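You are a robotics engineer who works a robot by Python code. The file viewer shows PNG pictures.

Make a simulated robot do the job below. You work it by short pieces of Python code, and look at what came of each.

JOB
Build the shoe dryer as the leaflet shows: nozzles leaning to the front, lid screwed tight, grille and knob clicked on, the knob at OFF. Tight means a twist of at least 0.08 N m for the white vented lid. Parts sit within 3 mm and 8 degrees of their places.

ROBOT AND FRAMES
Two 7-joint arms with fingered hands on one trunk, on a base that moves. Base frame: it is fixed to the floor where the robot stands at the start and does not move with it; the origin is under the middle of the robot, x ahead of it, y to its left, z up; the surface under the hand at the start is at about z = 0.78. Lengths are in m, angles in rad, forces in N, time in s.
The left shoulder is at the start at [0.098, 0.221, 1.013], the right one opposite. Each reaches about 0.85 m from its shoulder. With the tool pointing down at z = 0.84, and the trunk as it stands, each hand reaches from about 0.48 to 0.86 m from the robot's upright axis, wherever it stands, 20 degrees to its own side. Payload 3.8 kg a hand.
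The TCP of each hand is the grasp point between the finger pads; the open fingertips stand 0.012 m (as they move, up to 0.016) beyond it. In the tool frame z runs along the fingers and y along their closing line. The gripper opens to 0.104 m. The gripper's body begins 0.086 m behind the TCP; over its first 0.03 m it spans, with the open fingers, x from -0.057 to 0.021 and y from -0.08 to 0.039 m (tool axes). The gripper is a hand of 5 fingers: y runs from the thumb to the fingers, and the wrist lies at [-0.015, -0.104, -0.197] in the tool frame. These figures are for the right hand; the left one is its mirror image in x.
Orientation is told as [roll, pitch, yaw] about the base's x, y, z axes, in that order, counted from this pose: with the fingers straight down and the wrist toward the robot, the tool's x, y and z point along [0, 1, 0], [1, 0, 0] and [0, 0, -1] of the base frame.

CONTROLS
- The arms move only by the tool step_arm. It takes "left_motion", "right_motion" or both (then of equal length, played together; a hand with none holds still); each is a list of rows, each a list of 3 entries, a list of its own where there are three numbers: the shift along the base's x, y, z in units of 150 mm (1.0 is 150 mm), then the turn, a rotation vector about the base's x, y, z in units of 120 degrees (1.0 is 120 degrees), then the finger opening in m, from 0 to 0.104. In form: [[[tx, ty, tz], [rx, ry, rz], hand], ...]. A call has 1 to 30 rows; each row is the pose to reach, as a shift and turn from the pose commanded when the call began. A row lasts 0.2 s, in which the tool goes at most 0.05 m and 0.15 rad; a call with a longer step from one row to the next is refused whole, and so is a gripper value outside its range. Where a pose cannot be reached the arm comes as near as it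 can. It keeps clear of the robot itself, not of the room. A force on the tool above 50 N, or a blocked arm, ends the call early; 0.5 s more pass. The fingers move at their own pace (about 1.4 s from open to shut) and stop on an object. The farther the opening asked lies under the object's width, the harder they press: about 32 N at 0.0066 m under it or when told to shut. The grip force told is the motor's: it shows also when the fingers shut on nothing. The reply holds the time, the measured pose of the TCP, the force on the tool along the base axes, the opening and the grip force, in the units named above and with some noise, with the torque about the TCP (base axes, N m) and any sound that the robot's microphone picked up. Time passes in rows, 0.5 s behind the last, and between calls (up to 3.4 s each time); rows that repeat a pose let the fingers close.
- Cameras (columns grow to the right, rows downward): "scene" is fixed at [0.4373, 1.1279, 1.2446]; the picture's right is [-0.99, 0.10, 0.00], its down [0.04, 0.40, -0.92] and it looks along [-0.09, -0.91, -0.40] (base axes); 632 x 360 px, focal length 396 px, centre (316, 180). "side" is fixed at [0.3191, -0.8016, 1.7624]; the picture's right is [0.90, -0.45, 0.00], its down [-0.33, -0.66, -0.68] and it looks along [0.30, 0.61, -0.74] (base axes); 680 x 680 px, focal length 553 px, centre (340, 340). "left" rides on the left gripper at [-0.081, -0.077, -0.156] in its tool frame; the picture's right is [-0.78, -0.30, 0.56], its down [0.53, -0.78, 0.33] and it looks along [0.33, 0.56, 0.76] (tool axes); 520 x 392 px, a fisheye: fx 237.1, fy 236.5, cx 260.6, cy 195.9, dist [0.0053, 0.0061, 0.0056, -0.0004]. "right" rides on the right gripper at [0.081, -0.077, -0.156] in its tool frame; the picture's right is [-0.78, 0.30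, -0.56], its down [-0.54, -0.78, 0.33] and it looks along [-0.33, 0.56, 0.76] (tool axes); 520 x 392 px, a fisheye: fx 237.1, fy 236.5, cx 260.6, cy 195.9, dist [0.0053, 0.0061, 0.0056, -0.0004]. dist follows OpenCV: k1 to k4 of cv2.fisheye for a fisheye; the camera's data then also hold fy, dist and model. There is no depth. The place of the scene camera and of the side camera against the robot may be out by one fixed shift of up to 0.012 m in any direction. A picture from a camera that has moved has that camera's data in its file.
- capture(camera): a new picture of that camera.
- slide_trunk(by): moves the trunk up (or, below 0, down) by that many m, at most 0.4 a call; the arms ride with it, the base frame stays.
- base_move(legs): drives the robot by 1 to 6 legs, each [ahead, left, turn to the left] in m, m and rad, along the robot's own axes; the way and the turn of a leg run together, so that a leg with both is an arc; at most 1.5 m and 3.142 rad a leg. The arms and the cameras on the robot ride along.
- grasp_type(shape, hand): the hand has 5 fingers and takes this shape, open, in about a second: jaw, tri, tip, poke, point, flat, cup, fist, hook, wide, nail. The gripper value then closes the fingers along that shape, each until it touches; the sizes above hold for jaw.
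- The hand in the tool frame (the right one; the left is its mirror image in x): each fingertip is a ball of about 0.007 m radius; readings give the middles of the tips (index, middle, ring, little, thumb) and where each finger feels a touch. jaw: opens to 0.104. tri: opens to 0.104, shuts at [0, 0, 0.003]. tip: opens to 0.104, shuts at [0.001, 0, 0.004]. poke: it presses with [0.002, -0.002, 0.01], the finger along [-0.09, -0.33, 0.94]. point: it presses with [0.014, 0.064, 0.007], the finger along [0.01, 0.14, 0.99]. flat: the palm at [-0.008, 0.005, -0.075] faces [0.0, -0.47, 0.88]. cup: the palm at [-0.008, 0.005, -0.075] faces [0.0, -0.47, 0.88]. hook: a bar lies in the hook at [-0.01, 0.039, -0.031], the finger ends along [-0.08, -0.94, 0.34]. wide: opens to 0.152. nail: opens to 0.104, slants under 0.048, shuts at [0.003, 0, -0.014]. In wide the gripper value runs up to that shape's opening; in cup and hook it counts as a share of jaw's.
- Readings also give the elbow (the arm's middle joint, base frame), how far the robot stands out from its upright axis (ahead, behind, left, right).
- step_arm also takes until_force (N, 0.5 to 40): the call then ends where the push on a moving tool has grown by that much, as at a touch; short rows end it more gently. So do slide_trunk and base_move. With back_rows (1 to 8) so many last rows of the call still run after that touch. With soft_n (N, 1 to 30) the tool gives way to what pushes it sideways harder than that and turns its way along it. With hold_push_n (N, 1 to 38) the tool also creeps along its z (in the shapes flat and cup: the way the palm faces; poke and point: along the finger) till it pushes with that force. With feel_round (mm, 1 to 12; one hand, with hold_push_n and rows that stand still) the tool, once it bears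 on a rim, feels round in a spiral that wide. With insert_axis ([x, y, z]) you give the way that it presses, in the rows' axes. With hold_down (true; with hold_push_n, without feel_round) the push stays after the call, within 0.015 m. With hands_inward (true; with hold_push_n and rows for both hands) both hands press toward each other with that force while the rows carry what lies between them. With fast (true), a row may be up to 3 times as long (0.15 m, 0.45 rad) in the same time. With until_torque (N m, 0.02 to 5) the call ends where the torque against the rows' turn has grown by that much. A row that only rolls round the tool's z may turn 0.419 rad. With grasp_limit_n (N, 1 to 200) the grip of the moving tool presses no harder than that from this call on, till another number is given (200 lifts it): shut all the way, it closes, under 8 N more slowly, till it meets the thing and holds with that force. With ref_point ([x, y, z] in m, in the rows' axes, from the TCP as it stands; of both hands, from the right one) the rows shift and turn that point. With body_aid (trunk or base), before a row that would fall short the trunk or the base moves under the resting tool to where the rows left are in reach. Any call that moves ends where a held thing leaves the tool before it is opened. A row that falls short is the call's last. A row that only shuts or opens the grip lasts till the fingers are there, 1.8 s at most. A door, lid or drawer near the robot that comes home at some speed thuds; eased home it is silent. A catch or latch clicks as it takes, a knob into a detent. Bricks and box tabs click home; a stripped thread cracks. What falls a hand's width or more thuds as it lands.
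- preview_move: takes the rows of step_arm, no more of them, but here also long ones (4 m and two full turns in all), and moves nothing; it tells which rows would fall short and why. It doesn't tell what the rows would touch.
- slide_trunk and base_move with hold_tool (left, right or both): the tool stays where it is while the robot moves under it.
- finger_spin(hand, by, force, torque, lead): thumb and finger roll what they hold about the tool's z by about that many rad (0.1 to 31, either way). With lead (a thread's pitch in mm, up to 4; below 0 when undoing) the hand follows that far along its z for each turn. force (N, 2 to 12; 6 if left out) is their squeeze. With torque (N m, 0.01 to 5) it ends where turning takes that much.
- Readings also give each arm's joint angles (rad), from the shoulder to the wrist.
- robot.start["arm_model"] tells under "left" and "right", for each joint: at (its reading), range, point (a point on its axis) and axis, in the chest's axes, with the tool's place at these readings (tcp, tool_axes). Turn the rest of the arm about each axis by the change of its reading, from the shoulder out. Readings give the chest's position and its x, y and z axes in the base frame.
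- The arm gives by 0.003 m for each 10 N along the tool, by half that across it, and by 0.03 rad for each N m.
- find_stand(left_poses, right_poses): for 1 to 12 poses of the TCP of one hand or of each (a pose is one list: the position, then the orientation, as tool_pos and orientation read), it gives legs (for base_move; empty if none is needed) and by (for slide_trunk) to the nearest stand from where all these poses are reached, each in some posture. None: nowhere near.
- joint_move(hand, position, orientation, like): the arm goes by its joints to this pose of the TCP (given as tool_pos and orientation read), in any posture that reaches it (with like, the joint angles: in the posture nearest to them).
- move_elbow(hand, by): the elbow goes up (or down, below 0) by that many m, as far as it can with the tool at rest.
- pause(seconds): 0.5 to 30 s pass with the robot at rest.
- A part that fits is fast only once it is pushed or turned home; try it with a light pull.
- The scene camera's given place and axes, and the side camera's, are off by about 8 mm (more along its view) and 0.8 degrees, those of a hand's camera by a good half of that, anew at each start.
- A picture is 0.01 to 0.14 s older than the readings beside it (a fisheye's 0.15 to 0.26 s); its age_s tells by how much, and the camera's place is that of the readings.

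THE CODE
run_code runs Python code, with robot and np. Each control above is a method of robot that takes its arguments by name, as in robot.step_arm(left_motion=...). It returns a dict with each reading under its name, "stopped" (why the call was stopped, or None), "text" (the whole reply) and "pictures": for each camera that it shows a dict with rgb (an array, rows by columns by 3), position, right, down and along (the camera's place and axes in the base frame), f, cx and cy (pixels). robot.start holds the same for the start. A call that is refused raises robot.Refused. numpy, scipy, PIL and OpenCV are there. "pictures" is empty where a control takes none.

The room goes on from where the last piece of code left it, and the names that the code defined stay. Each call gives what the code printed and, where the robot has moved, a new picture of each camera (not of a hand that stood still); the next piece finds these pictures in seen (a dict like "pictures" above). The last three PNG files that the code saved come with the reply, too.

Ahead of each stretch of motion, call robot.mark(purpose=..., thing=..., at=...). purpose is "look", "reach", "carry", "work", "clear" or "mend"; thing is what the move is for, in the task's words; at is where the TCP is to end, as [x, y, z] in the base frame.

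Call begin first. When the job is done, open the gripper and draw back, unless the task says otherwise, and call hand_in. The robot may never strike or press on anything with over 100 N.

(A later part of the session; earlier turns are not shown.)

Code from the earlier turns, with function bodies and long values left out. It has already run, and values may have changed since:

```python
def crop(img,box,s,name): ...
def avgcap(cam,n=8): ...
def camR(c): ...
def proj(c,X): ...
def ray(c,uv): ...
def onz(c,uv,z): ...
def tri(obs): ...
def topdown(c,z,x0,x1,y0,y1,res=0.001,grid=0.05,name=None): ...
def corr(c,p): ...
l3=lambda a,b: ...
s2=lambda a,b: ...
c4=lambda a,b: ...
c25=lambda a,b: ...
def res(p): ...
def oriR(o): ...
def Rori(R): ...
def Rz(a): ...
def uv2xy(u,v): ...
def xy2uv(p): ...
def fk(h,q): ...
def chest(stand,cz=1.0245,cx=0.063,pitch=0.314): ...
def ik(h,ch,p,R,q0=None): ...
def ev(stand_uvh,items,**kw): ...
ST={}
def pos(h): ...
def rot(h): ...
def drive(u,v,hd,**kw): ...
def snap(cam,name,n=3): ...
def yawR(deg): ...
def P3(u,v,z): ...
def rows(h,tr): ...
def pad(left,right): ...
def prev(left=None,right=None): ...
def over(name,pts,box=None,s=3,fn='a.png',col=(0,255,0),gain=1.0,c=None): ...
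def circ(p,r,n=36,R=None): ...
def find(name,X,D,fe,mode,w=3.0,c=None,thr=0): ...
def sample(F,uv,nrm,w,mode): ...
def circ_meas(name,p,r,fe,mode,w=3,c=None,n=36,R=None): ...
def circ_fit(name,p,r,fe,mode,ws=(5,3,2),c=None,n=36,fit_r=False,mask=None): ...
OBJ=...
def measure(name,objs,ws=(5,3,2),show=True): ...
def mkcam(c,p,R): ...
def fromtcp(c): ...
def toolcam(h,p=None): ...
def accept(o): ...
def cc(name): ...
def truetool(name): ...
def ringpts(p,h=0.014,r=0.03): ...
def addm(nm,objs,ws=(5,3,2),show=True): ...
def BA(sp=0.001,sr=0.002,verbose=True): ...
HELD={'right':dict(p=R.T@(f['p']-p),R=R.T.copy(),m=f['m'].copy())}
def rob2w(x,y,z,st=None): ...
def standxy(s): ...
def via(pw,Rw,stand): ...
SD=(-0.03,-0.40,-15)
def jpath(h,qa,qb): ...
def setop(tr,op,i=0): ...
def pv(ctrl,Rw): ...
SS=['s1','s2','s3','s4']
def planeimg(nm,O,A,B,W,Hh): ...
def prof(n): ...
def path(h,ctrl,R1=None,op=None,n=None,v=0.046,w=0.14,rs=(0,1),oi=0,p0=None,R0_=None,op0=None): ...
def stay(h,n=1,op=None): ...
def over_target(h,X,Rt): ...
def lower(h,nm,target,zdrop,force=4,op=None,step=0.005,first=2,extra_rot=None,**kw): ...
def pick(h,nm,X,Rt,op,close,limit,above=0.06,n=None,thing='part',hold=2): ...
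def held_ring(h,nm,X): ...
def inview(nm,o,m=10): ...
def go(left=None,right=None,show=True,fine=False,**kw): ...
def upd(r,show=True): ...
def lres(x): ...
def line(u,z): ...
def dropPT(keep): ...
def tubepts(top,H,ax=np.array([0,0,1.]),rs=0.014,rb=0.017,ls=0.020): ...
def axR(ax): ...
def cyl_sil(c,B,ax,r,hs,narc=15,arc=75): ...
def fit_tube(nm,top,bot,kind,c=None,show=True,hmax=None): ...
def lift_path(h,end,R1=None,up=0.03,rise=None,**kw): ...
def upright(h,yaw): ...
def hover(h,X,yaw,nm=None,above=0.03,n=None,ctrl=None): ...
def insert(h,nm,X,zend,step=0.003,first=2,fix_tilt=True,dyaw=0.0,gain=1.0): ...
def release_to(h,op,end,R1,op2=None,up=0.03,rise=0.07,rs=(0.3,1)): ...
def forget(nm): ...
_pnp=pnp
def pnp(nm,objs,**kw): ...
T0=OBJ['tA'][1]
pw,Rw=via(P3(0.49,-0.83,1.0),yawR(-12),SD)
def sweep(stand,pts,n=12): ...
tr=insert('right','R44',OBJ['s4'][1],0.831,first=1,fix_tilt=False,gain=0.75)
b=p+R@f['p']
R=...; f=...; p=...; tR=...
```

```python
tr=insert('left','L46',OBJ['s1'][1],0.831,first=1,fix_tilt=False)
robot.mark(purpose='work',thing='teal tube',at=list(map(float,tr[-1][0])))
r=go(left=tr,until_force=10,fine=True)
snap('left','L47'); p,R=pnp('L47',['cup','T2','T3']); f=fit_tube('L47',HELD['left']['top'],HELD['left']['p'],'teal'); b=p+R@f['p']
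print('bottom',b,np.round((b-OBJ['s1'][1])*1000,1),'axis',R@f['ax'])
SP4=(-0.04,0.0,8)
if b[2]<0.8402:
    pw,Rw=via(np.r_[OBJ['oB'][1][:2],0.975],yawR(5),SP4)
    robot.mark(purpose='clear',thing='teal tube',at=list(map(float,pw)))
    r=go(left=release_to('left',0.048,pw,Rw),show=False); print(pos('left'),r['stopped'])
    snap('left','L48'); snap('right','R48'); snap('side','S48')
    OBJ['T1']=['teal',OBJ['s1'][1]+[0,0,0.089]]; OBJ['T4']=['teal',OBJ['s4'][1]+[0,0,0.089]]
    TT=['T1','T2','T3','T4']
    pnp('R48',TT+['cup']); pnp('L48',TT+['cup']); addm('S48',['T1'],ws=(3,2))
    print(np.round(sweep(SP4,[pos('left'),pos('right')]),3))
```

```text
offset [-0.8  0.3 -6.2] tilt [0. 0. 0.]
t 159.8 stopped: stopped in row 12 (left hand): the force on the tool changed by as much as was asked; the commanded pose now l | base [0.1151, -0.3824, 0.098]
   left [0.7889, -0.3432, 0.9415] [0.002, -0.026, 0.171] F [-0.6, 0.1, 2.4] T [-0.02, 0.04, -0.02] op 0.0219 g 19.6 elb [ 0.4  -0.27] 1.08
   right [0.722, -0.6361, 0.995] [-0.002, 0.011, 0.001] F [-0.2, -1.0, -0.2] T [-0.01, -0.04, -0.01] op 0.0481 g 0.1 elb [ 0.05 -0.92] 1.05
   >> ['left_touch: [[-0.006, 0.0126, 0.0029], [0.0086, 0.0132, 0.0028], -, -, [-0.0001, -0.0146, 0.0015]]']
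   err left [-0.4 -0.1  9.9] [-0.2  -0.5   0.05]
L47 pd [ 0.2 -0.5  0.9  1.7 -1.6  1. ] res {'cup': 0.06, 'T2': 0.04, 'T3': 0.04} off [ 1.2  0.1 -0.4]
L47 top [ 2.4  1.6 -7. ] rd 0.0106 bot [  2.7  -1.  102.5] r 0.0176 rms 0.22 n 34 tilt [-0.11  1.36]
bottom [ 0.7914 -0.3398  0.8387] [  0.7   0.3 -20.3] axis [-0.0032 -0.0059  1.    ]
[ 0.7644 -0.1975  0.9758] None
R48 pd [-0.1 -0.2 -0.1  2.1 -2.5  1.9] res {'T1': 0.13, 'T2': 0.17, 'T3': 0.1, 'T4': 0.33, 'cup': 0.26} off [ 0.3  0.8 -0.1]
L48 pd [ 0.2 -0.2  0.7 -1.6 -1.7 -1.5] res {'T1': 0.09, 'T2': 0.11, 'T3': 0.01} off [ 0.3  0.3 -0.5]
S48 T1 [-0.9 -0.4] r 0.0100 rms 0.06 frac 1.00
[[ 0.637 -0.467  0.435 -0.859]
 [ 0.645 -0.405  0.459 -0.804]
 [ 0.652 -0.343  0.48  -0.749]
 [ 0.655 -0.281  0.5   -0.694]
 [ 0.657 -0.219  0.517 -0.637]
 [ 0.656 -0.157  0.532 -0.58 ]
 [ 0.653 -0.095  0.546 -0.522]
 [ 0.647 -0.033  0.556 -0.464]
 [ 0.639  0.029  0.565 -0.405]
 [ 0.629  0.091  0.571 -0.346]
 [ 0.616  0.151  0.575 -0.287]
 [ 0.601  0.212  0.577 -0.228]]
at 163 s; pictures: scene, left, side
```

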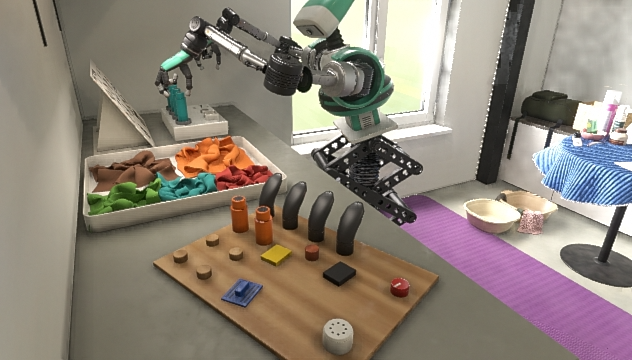

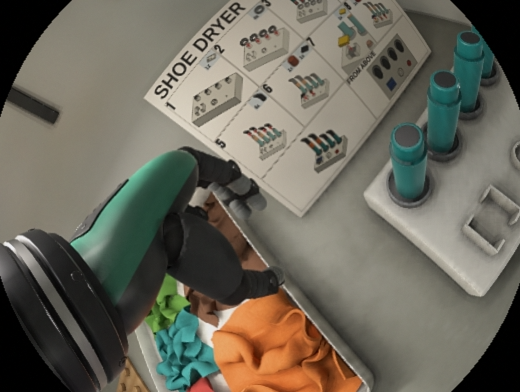

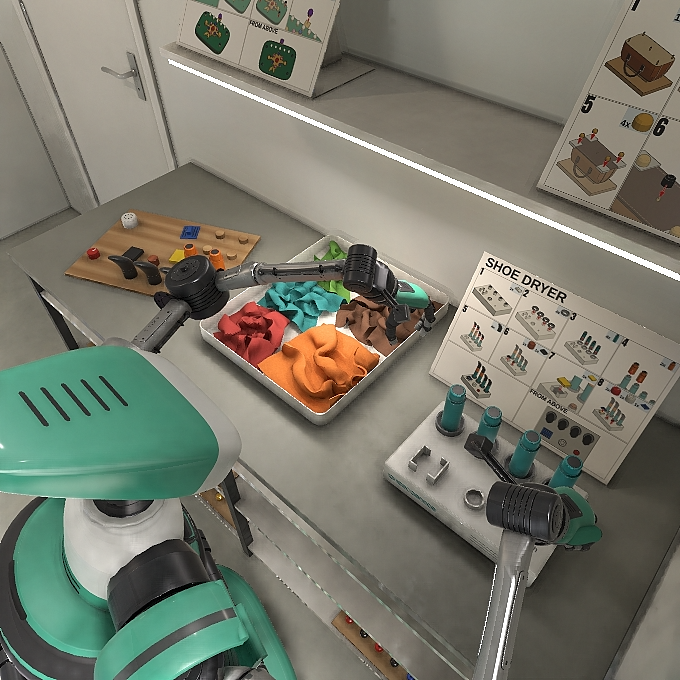

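```python
robot.mark(purpose='reach',thing='orange tube',at=list(map(float,OBJ['oB'][1])))
r=drive(*SP4)
snap('left','L49'); pnp('L49','pel oA oB knob lid'.split())
r=pick('left','L49',OBJ['oB'][1]-[0,0,0.006],yawR(5),0.046,0.008,20,above=0.06,thing='orange tube')
snap('left','L50'); snap('scene','C50'); p,R=pnp('L50','pel oA'.split()); T0=OBJ['oB'][1]
HELD['left']=fit_tube('L50',R.T@(T0-p),R.T@(T0-[0,0,0.075]-p),'orange',hmax=0.03); print('stood at',np.round(R.T@(T0-p)*1000,1),np.round(R.T@(T0-[0,0,0.075]-p)*1000,1))
over('L50',[HELD['left']['m']],fn='a.png',gain=1.4)
```

```text
leg [-0.0335  0.3995] 0.42162634015954636 goal [-0.0371 -0.0148] 0.5196263401595463
t 165.9 stopped:  | base [-0.0422, -0.004, 0.532]
   left [0.4745, 0.4301, 0.9759] [0.004, 0.007, 0.475] F [0.1, -0.7, -0.9] T [-0.01, -0.03, 0.01] op 0.0483 g 0.0 elb [0.25 0.42] 1.07
   right [0.6162, 0.0135, 0.9969] [-0.002, 0.011, 0.425] F [0.6, 0.1, -0.2] T [-0.03, 0.0, -0.03] op 0.0481 g 0.0 elb [ 0.26 -0.43] 1.05
L49 pd [ 1.  -0.5  0.6  2.4  2.9  0.6] res {'pel': 0.38, 'oA': 0.08, 'oB': 0.16, 'knob': 0.17, 'lid': 0.3} off [ 1.2 -1.  -1.1]
t 168.8 stopped:  | base [-0.042, -0.0042, 0.53]
   left [0.4798, 0.4187, 0.8612] [0.0, -0.002, 0.465] F [0.1, -0.29, -0.02] T [0.05, -0.03, -0.01] op 0.0203 g 20.4 elb [0.25 0.43] 1.02
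   right [0.6156, 0.0142, 0.9953] [-0.002, 0.011, 0.425] F [-0.18, -0.04, 0.14] T [-0.02, 0.01, -0.02] op 0.0481 g 0.0 elb [ 0.26 -0.43] 1.05
   >> ['left_touch: [[-0.0072, 0.0122, 0.0039], [0.0061, 0.0121, 0.0041], -, -, [0.0005, -0.013, 0.002]]']
   err left [ 1.3 -1.4  0.7] [ 0.05 -0.1  -0.13]
L50 pd [ 0.3  1.6  0.3 -1.5  0.1  3.1] res {'pel': 0.15, 'oA': 0.06} off [-1.6  0.2 -0.9]
L50 top [-0.3  1.8 -5.2] rd 0.0106 bot [ 1.8  0.8 69.7] r 0.0179 rms 0.32 n 35 tilt [-1.6   0.74]
stood at [-0.5  1.4 -5.2] [-0.7  1.4 69.8]
at 169 s; pictures: scene, right, left, side, a.png
```

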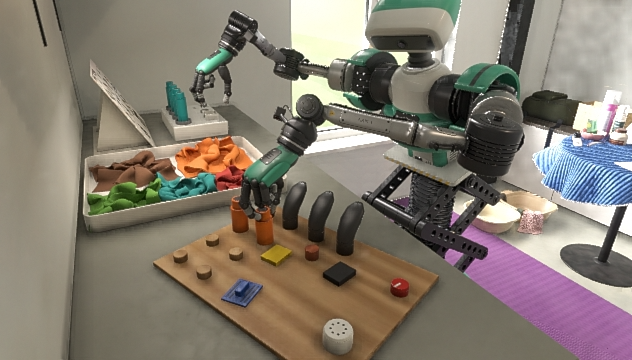

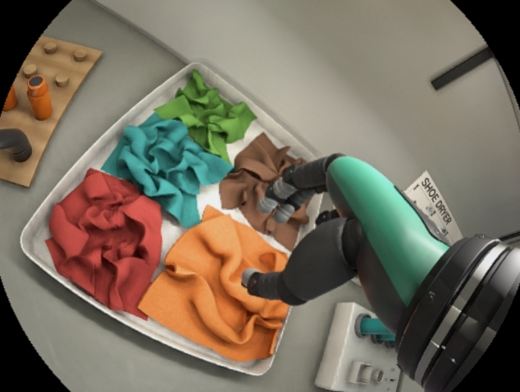

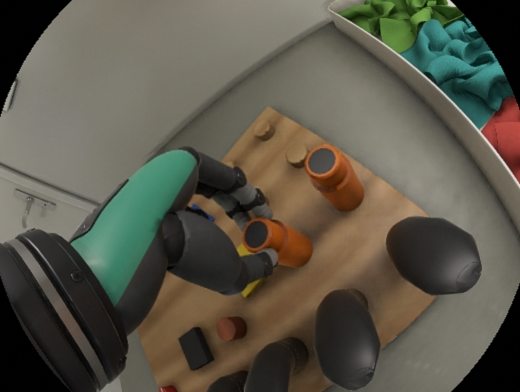

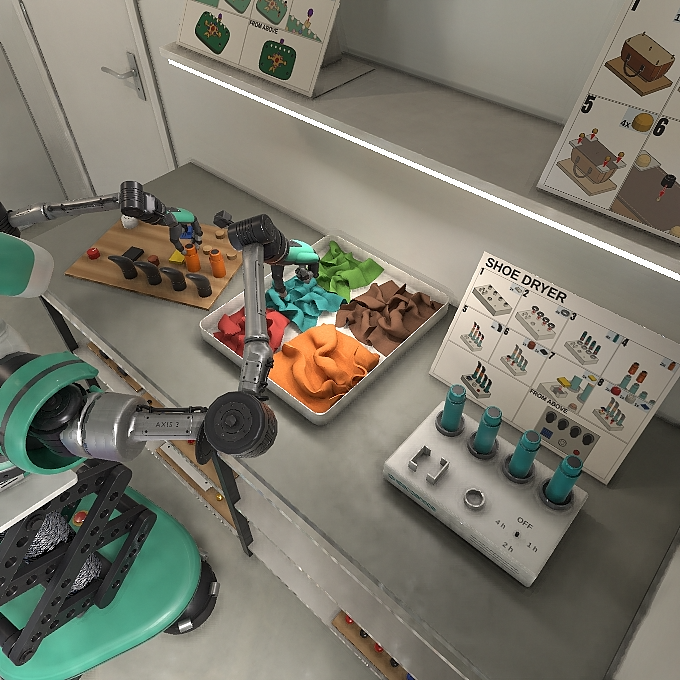

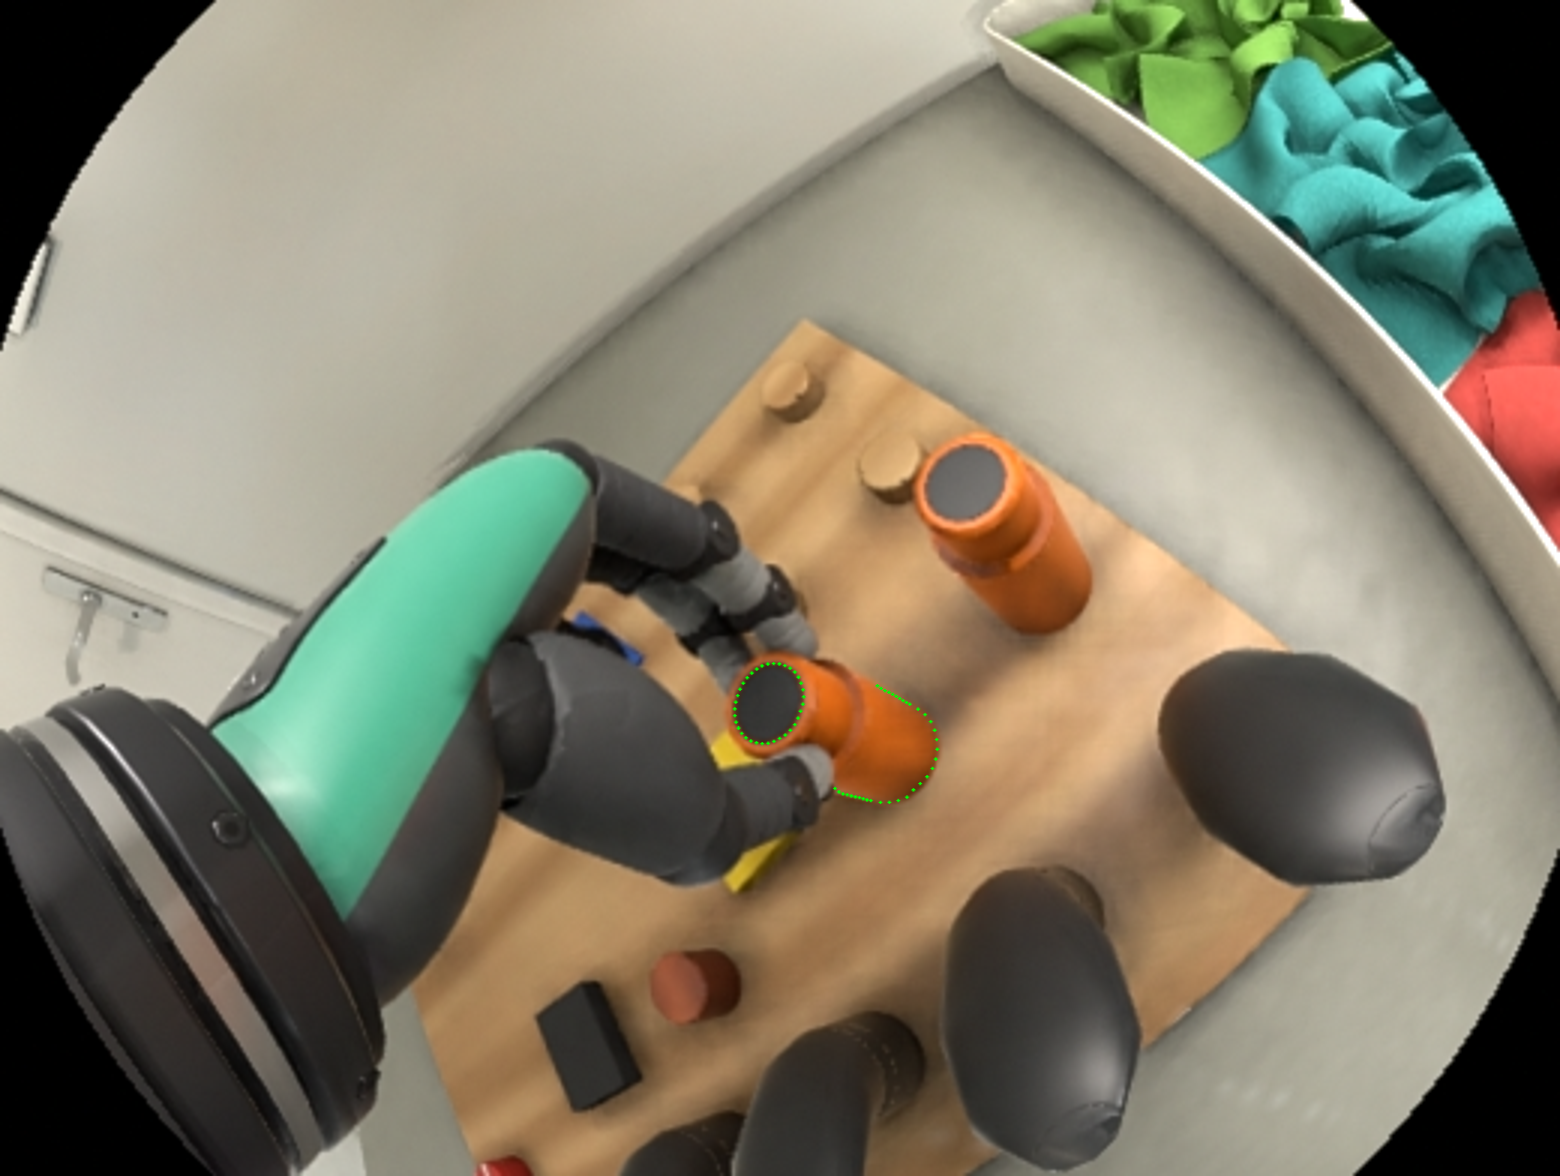

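```python
hd=ST['robot x, y, heading'][2]; w=rob2w(0.58,0.28,1.01)
tL=lift_path('left',w,oriR([0,0,hd-0.05]),rise=0.16,rs=(0.35,1))
g=OBJ['oA'][1]+[0,0,0.05]; tR=stay('right',4)+path('right',[g+[0,0,0.09],g],yawR(12),0.046)
r=prev(tL,tR)
if r['text'].startswith('every'):
    robot.mark(purpose='reach',thing='orange tube',at=list(map(float,g)))
    r=go(tL,tR)
    snap('right','R51'); pnp('R51','oA pel lid'.split())
    r=pick('right','R51',OBJ['oA'][1]-[0,0,0.006],yawR(12),0.046,0.008,20,above=0.025,thing='orange tube')
    snap('right','R52'); p,R=pnp('R52','pel lid'.split()); T0=OBJ['oA'][1]
    HELD['right']=fit_tube('R52',R.T@(T0-p),R.T@(T0-[0,0,0.075]-p),'orange',hmax=0.03); print('stood at',np.round(R.T@(T0-p)*1000,1),np.round(R.T@(T0-[0,0,0.075]-p)*1000,1))
    snap('left','L52'); f=fit_tube('L52',HELD['left']['top'],HELD['left']['p'],'orange',hmax=0.03)
```

```text
preview 18 every row is in reach
left fingertips at the last pose, as now bent (base frame): [[0.336, 0.531, 1.005], [0.328, 0.547, 1.006], [0.299, 0.55, 1.07], [0.293, 0.559, 1.076], [0.301, 0.523, 1.007]]
right fingertips at the last pose, as now bent (base frame): [[0.554, 0.391, 0.911], [0.564, 0.376, 0.911], [0.541, 0.342, 0.971], [0.546, 0.332, 0.977], [0.506, 0.348, 0.912]]
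t 172.7 stopped:  | base [-0.042, -0.0042, 0.53]
   left [0.3187, 0.5314, 1.0087] [0.006, 0.003, 0.484] F [0.8, -0.9, -0.5] T [0.01, 0.02, -0.04] op 0.0207 g 19.0 elb [0.13 0.51] 1.05
   right [0.5336, 0.3634, 0.9129] [0.004, -0.002, 0.589] F [0.2, -0.1, -0.3] T [0.02, 0.02, 0.02] op 0.0457 g 0.2 elb [ 0.38 -0.18] 1.05
   >> ['left_touch: [[-0.0075, 0.0126, 0.0047], [0.0066, 0.0143, 0.0037], -, -, [0.0005, -0.013, 0.0027]]']
   err left [ 1.8  0.8 -1.3] [0.22 0.31 0.23]
   err right [ 1.3 -2.5 -2.4] [ 0.25  0.03 -0.02]
R51 pd [ 0.2 -0.8 -0.5  1.6 -0.6  1.4] res {'oA': 0.02, 'pel': 0.13} off [0.1 1.  0.7]
t 176.0 stopped:  | base [-0.042, -0.0042, 0.53]
   left [0.3187, 0.5313, 1.0087] [0.006, 0.003, 0.484] F [-0.22, 0.08, -0.18] T [0.01, 0.03, 0.0] op 0.0207 g 19.9 elb [0.13 0.51] 1.05
   right [0.5322, 0.3642, 0.858] [-0.004, 0.003, 0.589] F [0.0, -0.14, 0.1] T [0.02, 0.02, 0.02] op 0.0188 g 16.7 elb [ 0.38 -0.18] 1.03
   >> ['left_touch: [[-0.0065, 0.0126, 0.0039], [0.0074, 0.0141, 0.0042], -, -, [0.0007, -0.0127, 0.0028]]', 'right_touch: [[0.0065, 0.0121, 0.0038], [-0.0059, 0.0123, 0.004], -, -, [0.0007, -0.014, 0.0038]]']
   err right [ 0.  -0.7 -0.7] [-0.29  0.02 -0.02]
R52 pd [ 0.2 -0.8  0.2  1.2  0.7  1.6] res {'pel': 0.08} off [0.7 0.8 0.3]
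R52 top [ 0.4  0.5 -7.1] rd 0.0106 bot [-0.6 -0.7 67.9] r 0.0177 rms 0.63 n 35 tilt [0.72 0.9 ]
stood at [ 1.  -0.  -7.1] [ 1.3  0.1 67.9]
L52 top [ 0.2  1.2 -5.2] rd 0.0106 bot [ 0.6 -0.1 69.8] r 0.0176 rms 0.11 n 35 tilt [-0.32  0.98]
at 176 s; pictures: scene, right, left, side
```

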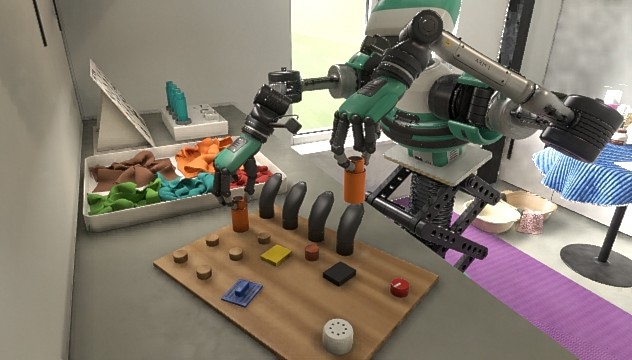

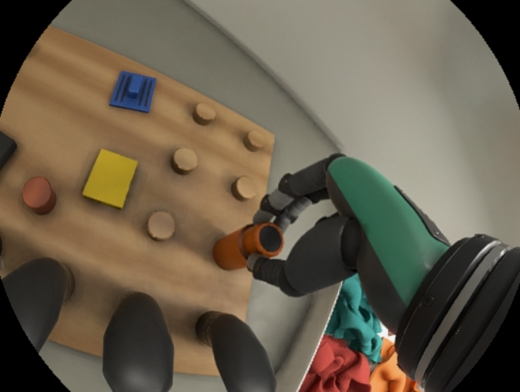

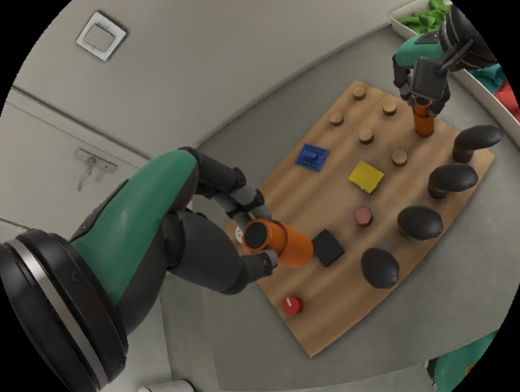

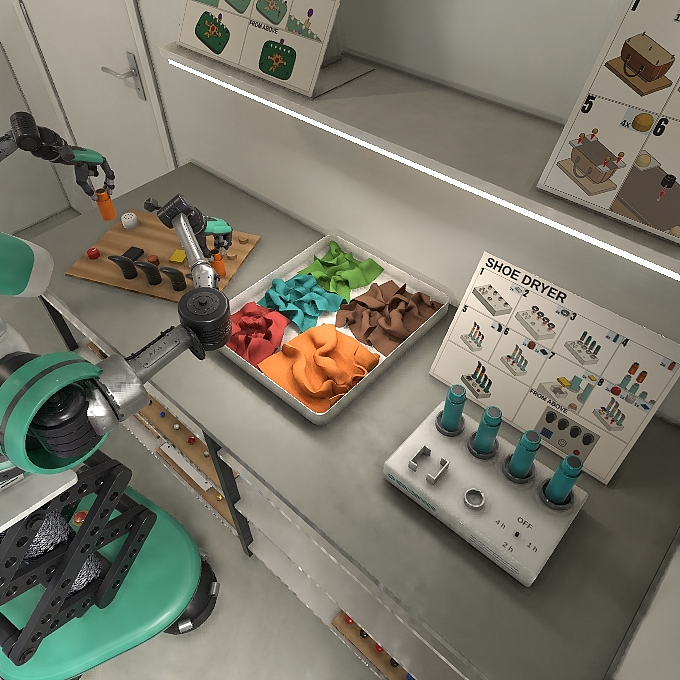

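```python
HELD['left']=f
pw,Rw=via(np.r_[OBJ['T2'][1][:2],1.045],yawR(-8),SD)
tR=lift_path('right',pw,Rw,rise=0.15,rs=(0.3,1))
robot.mark(purpose='carry',thing='orange tube',at=list(map(float,OBJ['T2'][1]+[0,0,0.05])))
r=go(right=tR); print(r['right_joint angles'],np.round(sweep(SD,[pos('left'),pos('right')],7),3))
r=drive(*SD)
snap('right','R53'); p,R=pnp('R53',['T1','cup']); HELD['right']=fit_tube('R53',HELD['right']['top'],HELD['right']['p'],'orange',hmax=0.03)
tR=hover('right',OBJ['T2'][1]+[0,0,0.008],-8,above=0.015,n=6)
r=go(right=tR)
snap('right','R54'); p,R=pnp('R54',['T1','cup']); HELD['right']=f=fit_tube('R54',HELD['right']['top'],HELD['right']['p'],'orange',hmax=0.03)
print('bottom - neck',np.round((p+R@f['p']-OBJ['T2'][1])*1000,1),'axis',R@f['ax'])
over('R54',[f['m']]+[circ(OBJ[k][1],0.0105)[0] for k in TT],box=(90,150,340,380),s=4.5,fn='a.png',gain=1.3)
```

```text
t 178.3 stopped:  | base [-0.042, -0.0042, 0.53]
   left [0.3187, 0.5313, 1.0087] [0.006, 0.003, 0.484] F [-0.3, 0.4, -0.9] T [0.0, 0.0, -0.03] op 0.0207 g 19.9 elb [0.13 0.51] 1.05
   right [0.6091, 0.2497, 1.0438] [0.0, -0.002, 0.655] F [0.1, 0.2, 0.4] T [-0.01, 0.0, 0.0] op 0.0184 g 17.0 elb [ 0.36 -0.25] 1.1
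   >> ['left_touch: [[-0.0073, 0.0128, 0.0043], [0.007, 0.0138, 0.004], -, -, [0.0012, -0.0131, 0.0029]]', 'right_touch: [[0.0074, 0.0125, 0.0042], [-0.0056, 0.0121, 0.0036], -, -, [0.0005, -0.0141, 0.0024]]']
   err right [-0.4 -0.2 -1.2] [ 0.07 -0.09  0.16]
[2.1, 0.449, -1.262, 1.19, -1.899, 1.494, -2.553] [[ 0.493  0.375  0.658  0.006]
 [ 0.53   0.27   0.67  -0.11 ]
 [ 0.56   0.162  0.673 -0.226]
 [ 0.583  0.053  0.669 -0.342]
 [ 0.598 -0.057  0.656 -0.458]
 [ 0.605 -0.169  0.636 -0.572]
 [ 0.604 -0.28   0.608 -0.685]]
leg [ 0.0338 -0.4134] -0.41179938779914943 goal [ 0.1205 -0.3826] 0.1182006122008506
t 181.5 stopped:  | base [0.125, -0.3907, 0.112]
   left [0.6669, -0.0408, 1.0087] [0.0, 0.003, 0.068] F [0.2, -0.2, 0.1] T [0.01, 0.01, -0.02] op 0.0207 g 19.5 elb [ 0.33 -0.01] 1.06
   right [0.8185, -0.4152, 1.0451] [0.0, 0.0, 0.235] F [0.5, 0.2, -0.3] T [0.04, -0.01, 0.01] op 0.0191 g 19.7 elb [ 0.23 -0.81] 1.1
   >> ['left_touch: [[-0.0062, 0.0131, 0.0036], [0.0068, 0.0134, 0.0035], -, -, [0.0017, -0.0127, 0.0032]]', 'right_touch: [[0.007, 0.0137, 0.0037], [-0.0073, 0.0122, 0.0043], -, -, [-0.0004, -0.0146, 0.0029]]']
R53 pd [0.6 0.6 1.1 0.5 1.7 1. ] res {'T1': 0.09, 'cup': 0.12} off [ 0.8 -1.2 -0.5]
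R53 top [ 0.7  0.2 -7.1] rd 0.0107 bot [-0.8 -1.3 67.9] r 0.0181 rms 0.08 n 35 tilt [1.18 1.16]
t 182.8 stopped:  | base [0.1249, -0.3907, 0.112]
   left [0.667, -0.0411, 1.0088] [0.0, 0.003, 0.066] F [0.3, 0.0, 0.3] T [0.0, 0.02, -0.04] op 0.0207 g 19.9 elb [ 0.33 -0.01] 1.06
   right [0.8204, -0.4139, 1.0233] [0.023, -0.017, 0.24] F [-0.4, 0.1, -0.3] T [0.02, 0.02, -0.03] op 0.0191 g 20.1 elb [ 0.23 -0.82] 1.08
   >> ['left_touch: [[-0.0076, 0.0126, 0.0037], [0.0073, 0.014, 0.0043], -, -, [0.0005, -0.013, 0.0034]]', 'right_touch: [[0.0072, 0.0121, 0.0043], [-0.007, 0.0124, 0.0046], -, -, [-0.0009, -0.0141, 0.0034]]']
   err right [ 1.1 -2.8 -0.5] [ 0.09  0.22 -0.01]
R54 pd [-0.7 -1.1 -1.1  0.6 -1.5 -1.1] res {'T1': 0.1, 'cup': 0.12} off [-0.4  1.6  0.8]
R54 top [ 0.2  0.3 -7.1] rd 0.0107 bot [-1.2 -1.4 67.9] r 0.0180 rms 0.09 n 35 tilt [1.12 1.29]
bottom - neck [ 0.4 -1.5  8.2] axis [ 0.007  -0.0026  1.    ]
at 183 s; pictures: scene, right, left, side, a.png
```

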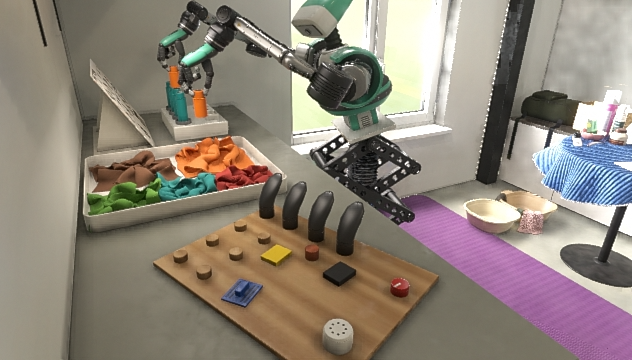

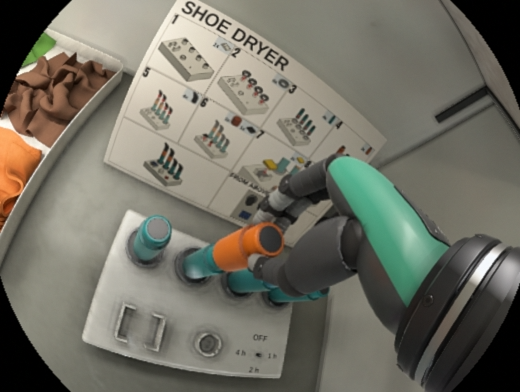

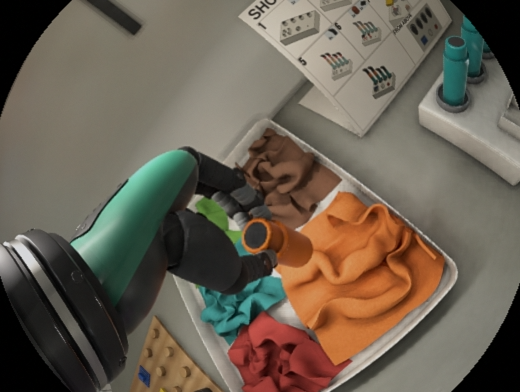

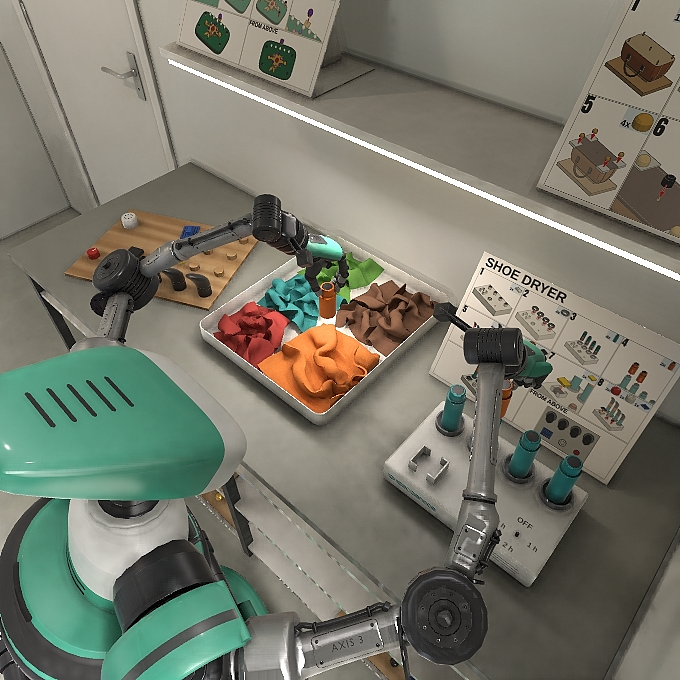

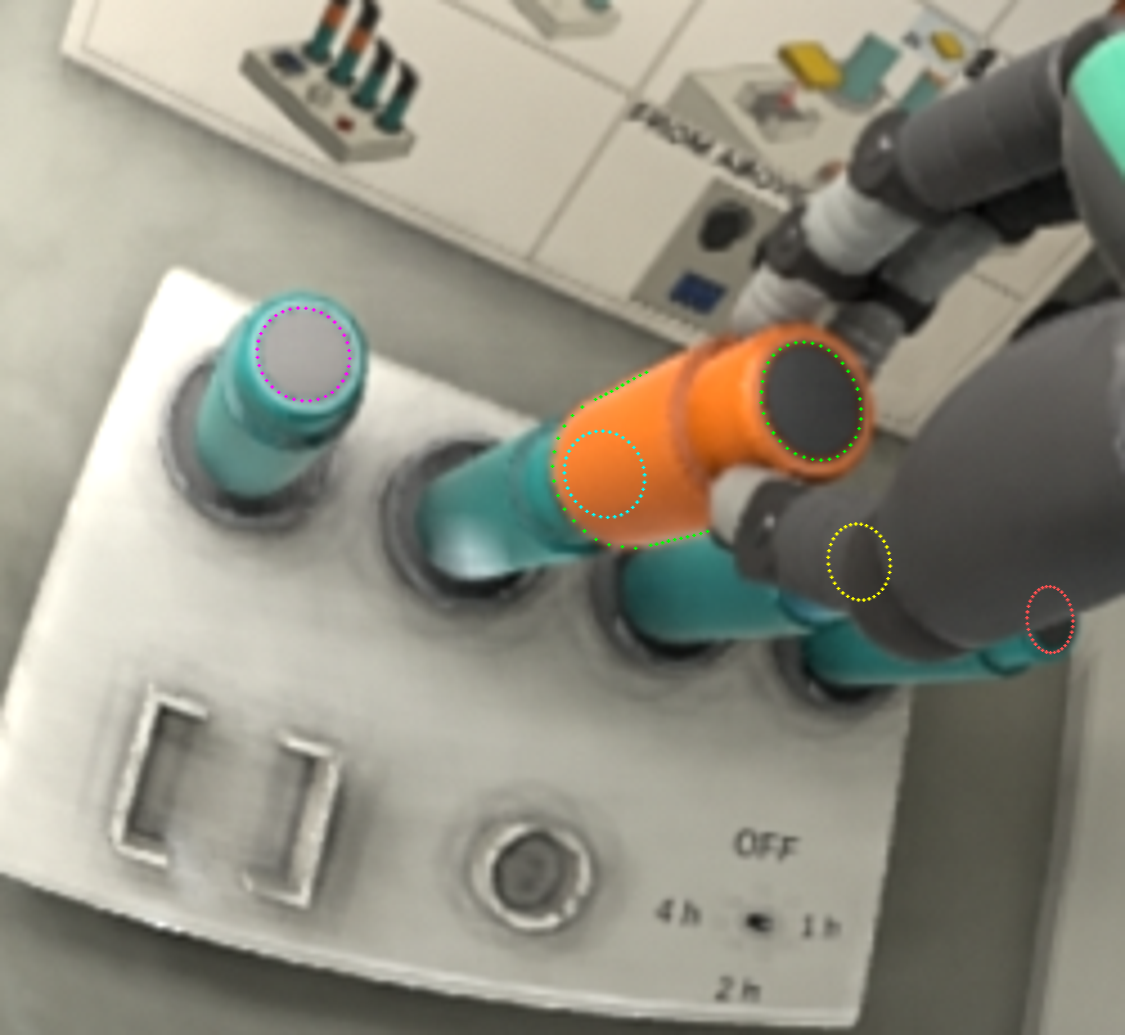

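```python
tr=insert('right','R54',OBJ['T2'][1],0.921,first=1,fix_tilt=False,gain=0.9)
robot.mark(purpose='work',thing='orange tube',at=list(map(float,tr[-1][0])))
r=go(right=tr,until_force=10,fine=True)
snap('right','R55'); p,R=pnp('R55',['T1','cup']); f=fit_tube('R55',HELD['right']['top'],HELD['right']['p'],'orange',hmax=0.03); b=p+R@f['p']
print('bottom',b,np.round((b-OBJ['T2'][1])*1000,1),'axis',R@f['ax'])
if b[2]<0.931:
    hd=ST['robot x, y, heading'][2]
    tR=release_to('right',0.046,rob2w(0.58,-0.31,1.03),oriR([0,0,hd-0.1]),rise=0.06)
    g=OBJ['T1'][1]
    tL=stay('left',3)+hover('left',g+[0,0,0.008],-12,above=0.04,ctrl=[pos('left')+[0.03,-0.08,0.06]])
    print([np.round(t[0],3) for t in tL[-7:]])
    r=prev(tL,tR)
    if r['text'].startswith('every'):
        robot.mark(purpose='carry',thing='orange tube',at=list(map(float,tL[-1][0])))
        r=go(tL,tR)
        snap('left','L56'); p,R=pnp('L56',['T3','T4','cup']); HELD['left']=f=fit_tube('L56',HELD['left']['top'],HELD['left']['p'],'orange',hmax=0.03)
        print('bottom - neck',np.round((p+R@f['p']-OBJ['T1'][1])*1000,1),'axis',R@f['ax'])
        over('L56',[f['m']]+[circ(OBJ[k][1],0.0105)[0] for k in TT],box=(200,80,500,370),s=3.5,fn='a.png',gain=1.3)
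```

```text
offset [-0.4  1.3 -7.4] tilt [0. 0. 0.]
t 185.9 stopped: stopped in row 12 (right hand): the force on the tool changed by as much as was asked; the commanded pose now  | base [0.125, -0.3906, 0.112]
   left [0.6665, -0.041, 1.0091] [0.001, 0.001, 0.068] F [-0.5, 0.9, 0.3] T [0.02, -0.01, -0.02] op 0.0207 g 19.6 elb [ 0.33 -0.01] 1.06
   right [0.8188, -0.4102, 0.9963] [0.021, -0.02, 0.239] F [-0.7, -0.8, 2.5] T [-0.01, -0.01, 0.01] op 0.0191 g 19.2 elb [ 0.22 -0.83] 1.07
   >> ['left_touch: [[-0.0068, 0.012, 0.0039], [0.0066, 0.0132, 0.004], -, -, [0.0012, -0.0132, 0.0028]]', 'right_touch: [[0.0065, 0.0119, 0.0036], [-0.0073, 0.0131, 0.0045], -, -, [-0.0009, -0.014, 0.0027]]']
   err right [-1.2  2.4  8.1] [-0.07 -0.19 -0.06]
R55 pd [ 0.5 -1.1  0.4  2.2  1.3  1.6] res {'T1': 0.05, 'cup': 0.02} off [1.6 0.5 0.6]
R55 top [ 0.   0.6 -7.1] rd 0.0107 bot [-2.  -1.7 67.9] r 0.0182 rms 0.12 n 35 tilt [1.57 1.69]
bottom [ 0.8204 -0.4103  0.9289] [  1.2   0.2 -19. ] axis [0.005  0.0073 1.    ]
[array([ 0.745, -0.235,  1.067]), array([ 0.763, -0.277,  1.064]), array([ 0.776, -0.309,  1.058]), array([ 0.785, -0.33 ,  1.047]), array([ 0.789, -0.339,  1.035]), array([ 0.79 , -0.34 ,  1.027]), array([ 0.79 , -0.341,  1.026])]
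preview 15 every row is in reach
left fingertips at the last pose, as now bent (base frame): [[0.808, -0.347, 1.022], [0.805, -0.329, 1.023], [0.781, -0.317, 1.091], [0.777, -0.305, 1.095], [0.772, -0.343, 1.022]]
right fingertips at the last pose, as now bent (base frame): [[0.752, -0.626, 1.025], [0.753, -0.643, 1.025], [0.733, -0.661, 1.095], [0.732, -0.672, 1.1], [0.718, -0.636, 1.026]]
t 190.3 stopped:  | base [0.1249, -0.3907, 0.112]
   left [0.7911, -0.3395, 1.0243] [-0.004, -0.015, 0.17] F [1.3, 0.1, 0.1] T [0.0, -0.04, -0.01] op 0.0207 g 19.9 elb [ 0.39 -0.28] 1.11
   right [0.7375, -0.6343, 1.0299] [0.0, 0.003, 0.016] F [0.8, 0.4, -0.1] T [-0.03, 0.01, -0.01] op 0.0462 g 0.1 elb [ 0.07 -0.93] 1.06
   >> ['left_touch: [[-0.0074, 0.0121, 0.0037], [0.0071, 0.0133, 0.0036], -, -, [0.0006, -0.0127, 0.0029]]']
   err left [ 1.5  1.  -1.5] [ 0.07  0.13 -0.03]
   err right [ 1.5 -0.5 -0.1] [-0.    0.17  0.23]
L56 pd [-0.8 -0.5 -0.1  2.   0.3  2. ] res {'T3': 0.35, 'T4': 0.27, 'cup': 0.1} off [0.8 0.3 0.7]
L56 top [ 0.5  1.3 -5.2] rd 0.0106 bot [ 0.7  0.1 69.8] r 0.0178 rms 0.17 n 35 tilt [-0.16  0.92]
bottom - neck [2.3 1.6 7.2] axis [0.0001 0.0008 1.    ]
at 190 s; pictures: scene, right, left, side, a.png
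```

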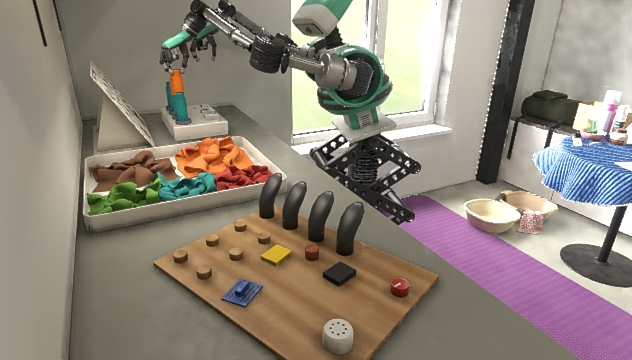

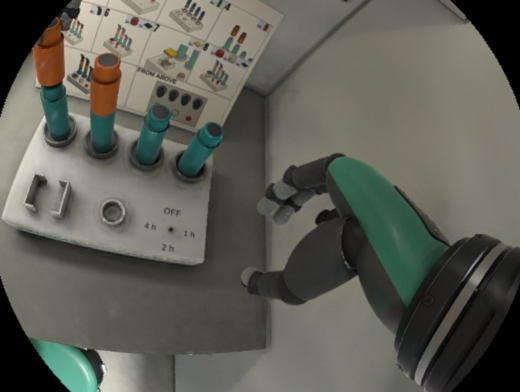

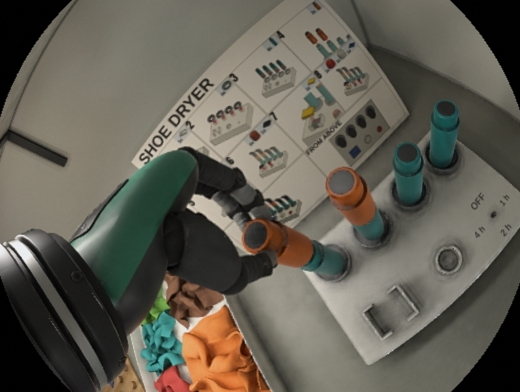

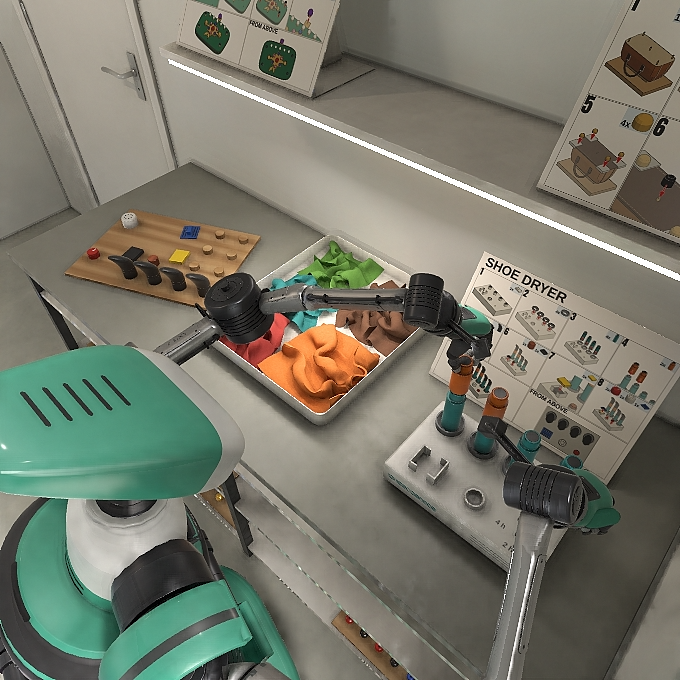

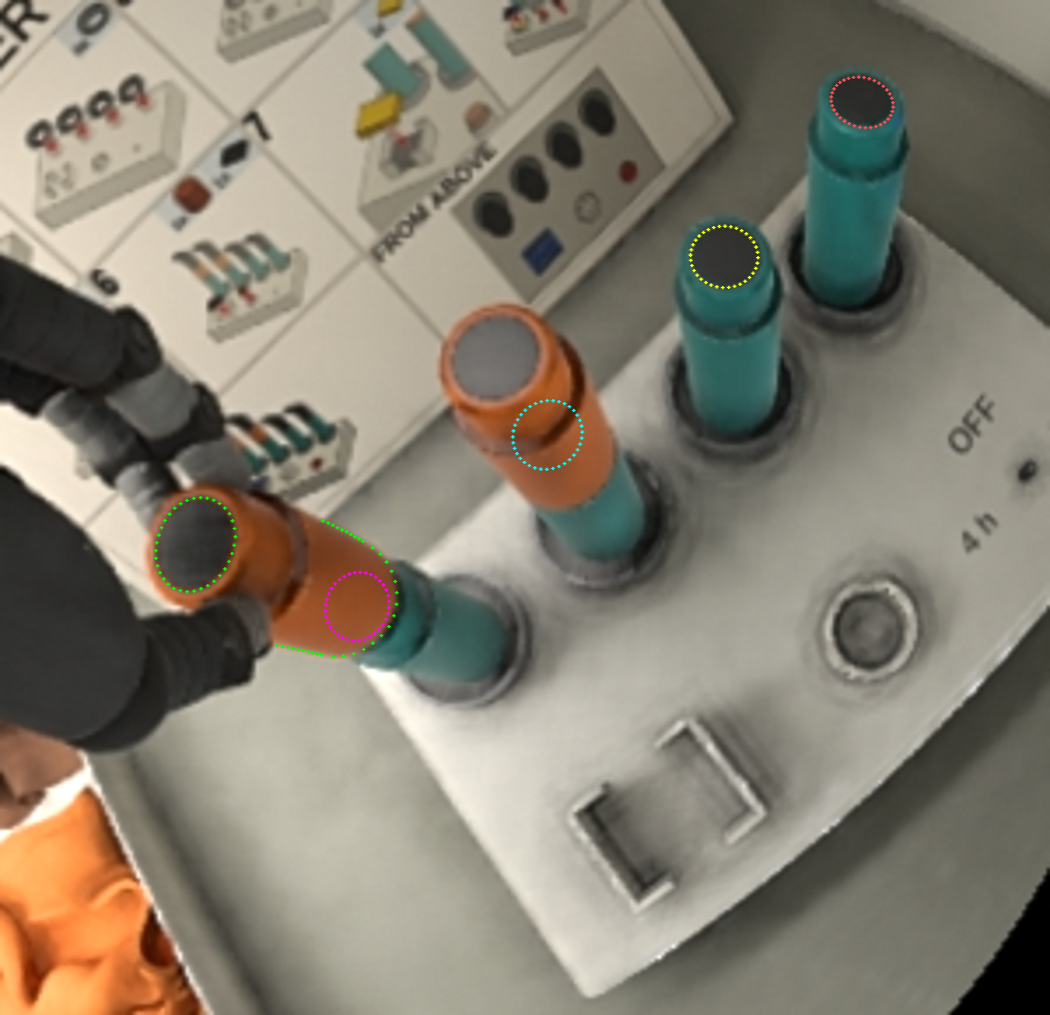

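```python
tr=insert('left','L56',OBJ['T1'][1],0.921,first=1,fix_tilt=False,gain=0.85)
robot.mark(purpose='work',thing='orange tube',at=list(map(float,tr[-1][0])))
r=go(left=tr,until_force=10,fine=True)
snap('left','L57'); p,R=pnp('L57',['T3','T4','cup']); f=fit_tube('L57',HELD['left']['top'],HELD['left']['p'],'orange',hmax=0.03); b=p+R@f['p']
print('bottom',b,np.round((b-OBJ['T1'][1])*1000,1),'axis',R@f['ax'])
snap('scene','C57',6)
# views of the nozzles
over('C57',[],box=(250,165,375,265),s=10,fn='a.png',gain=1.8)
over('L17',[],box=(290,0,490,200),s=6,fn='b.png',gain=2.0)
over('L6',[],box=(400,20,520,225),s=6,fn='c.png',gain=2.0)
```

```text
offset [-2.  -1.3 -6.1] tilt [0. 0. 0.]
t 193.5 stopped: stopped in row 12 (left hand): the force on the tool changed by as much as was asked; the commanded pose now l | base [0.125, -0.3907, 0.112]
   left [0.7899, -0.342, 0.9985] [-0.005, -0.02, 0.17] F [-0.2, 0.5, 2.6] T [0.0, -0.01, 0.02] op 0.0215 g 19.7 elb [ 0.39 -0.28] 1.09
   right [0.737, -0.6344, 1.0301] [0.0, 0.003, 0.016] F [-0.5, 0.3, 0.6] T [-0.01, -0.01, 0.01] op 0.0462 g 0.1 elb [ 0.07 -0.93] 1.06
   >> ['left_touch: [[-0.0063, 0.0123, 0.003], [0.0086, 0.0133, 0.0035], -, -, [0.001, -0.013, 0.0021]]']
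   err left [ 0.8 -1.2  8.5] [-0.01 -0.29 -0.  ]
L57 pd [-0.2  0.1  0.5  1.9  0.2  3.5] res {'T3': 0.37, 'T4': 0.36, 'cup': 0.13} off [ 0.5  0.4 -0.2]
L57 top [ 1.   1.6 -5.2] rd 0.0106 bot [ 0.9 -0.2 69.8] r 0.0178 rms 0.17 n 35 tilt [0.04 1.41]
bottom [ 0.7915 -0.3407  0.9286] [  0.8  -0.7 -19.5] axis [0.0035 0.0051 1.    ]
at 193 s; pictures: scene, left, side, a.png, b.png, c.png
```

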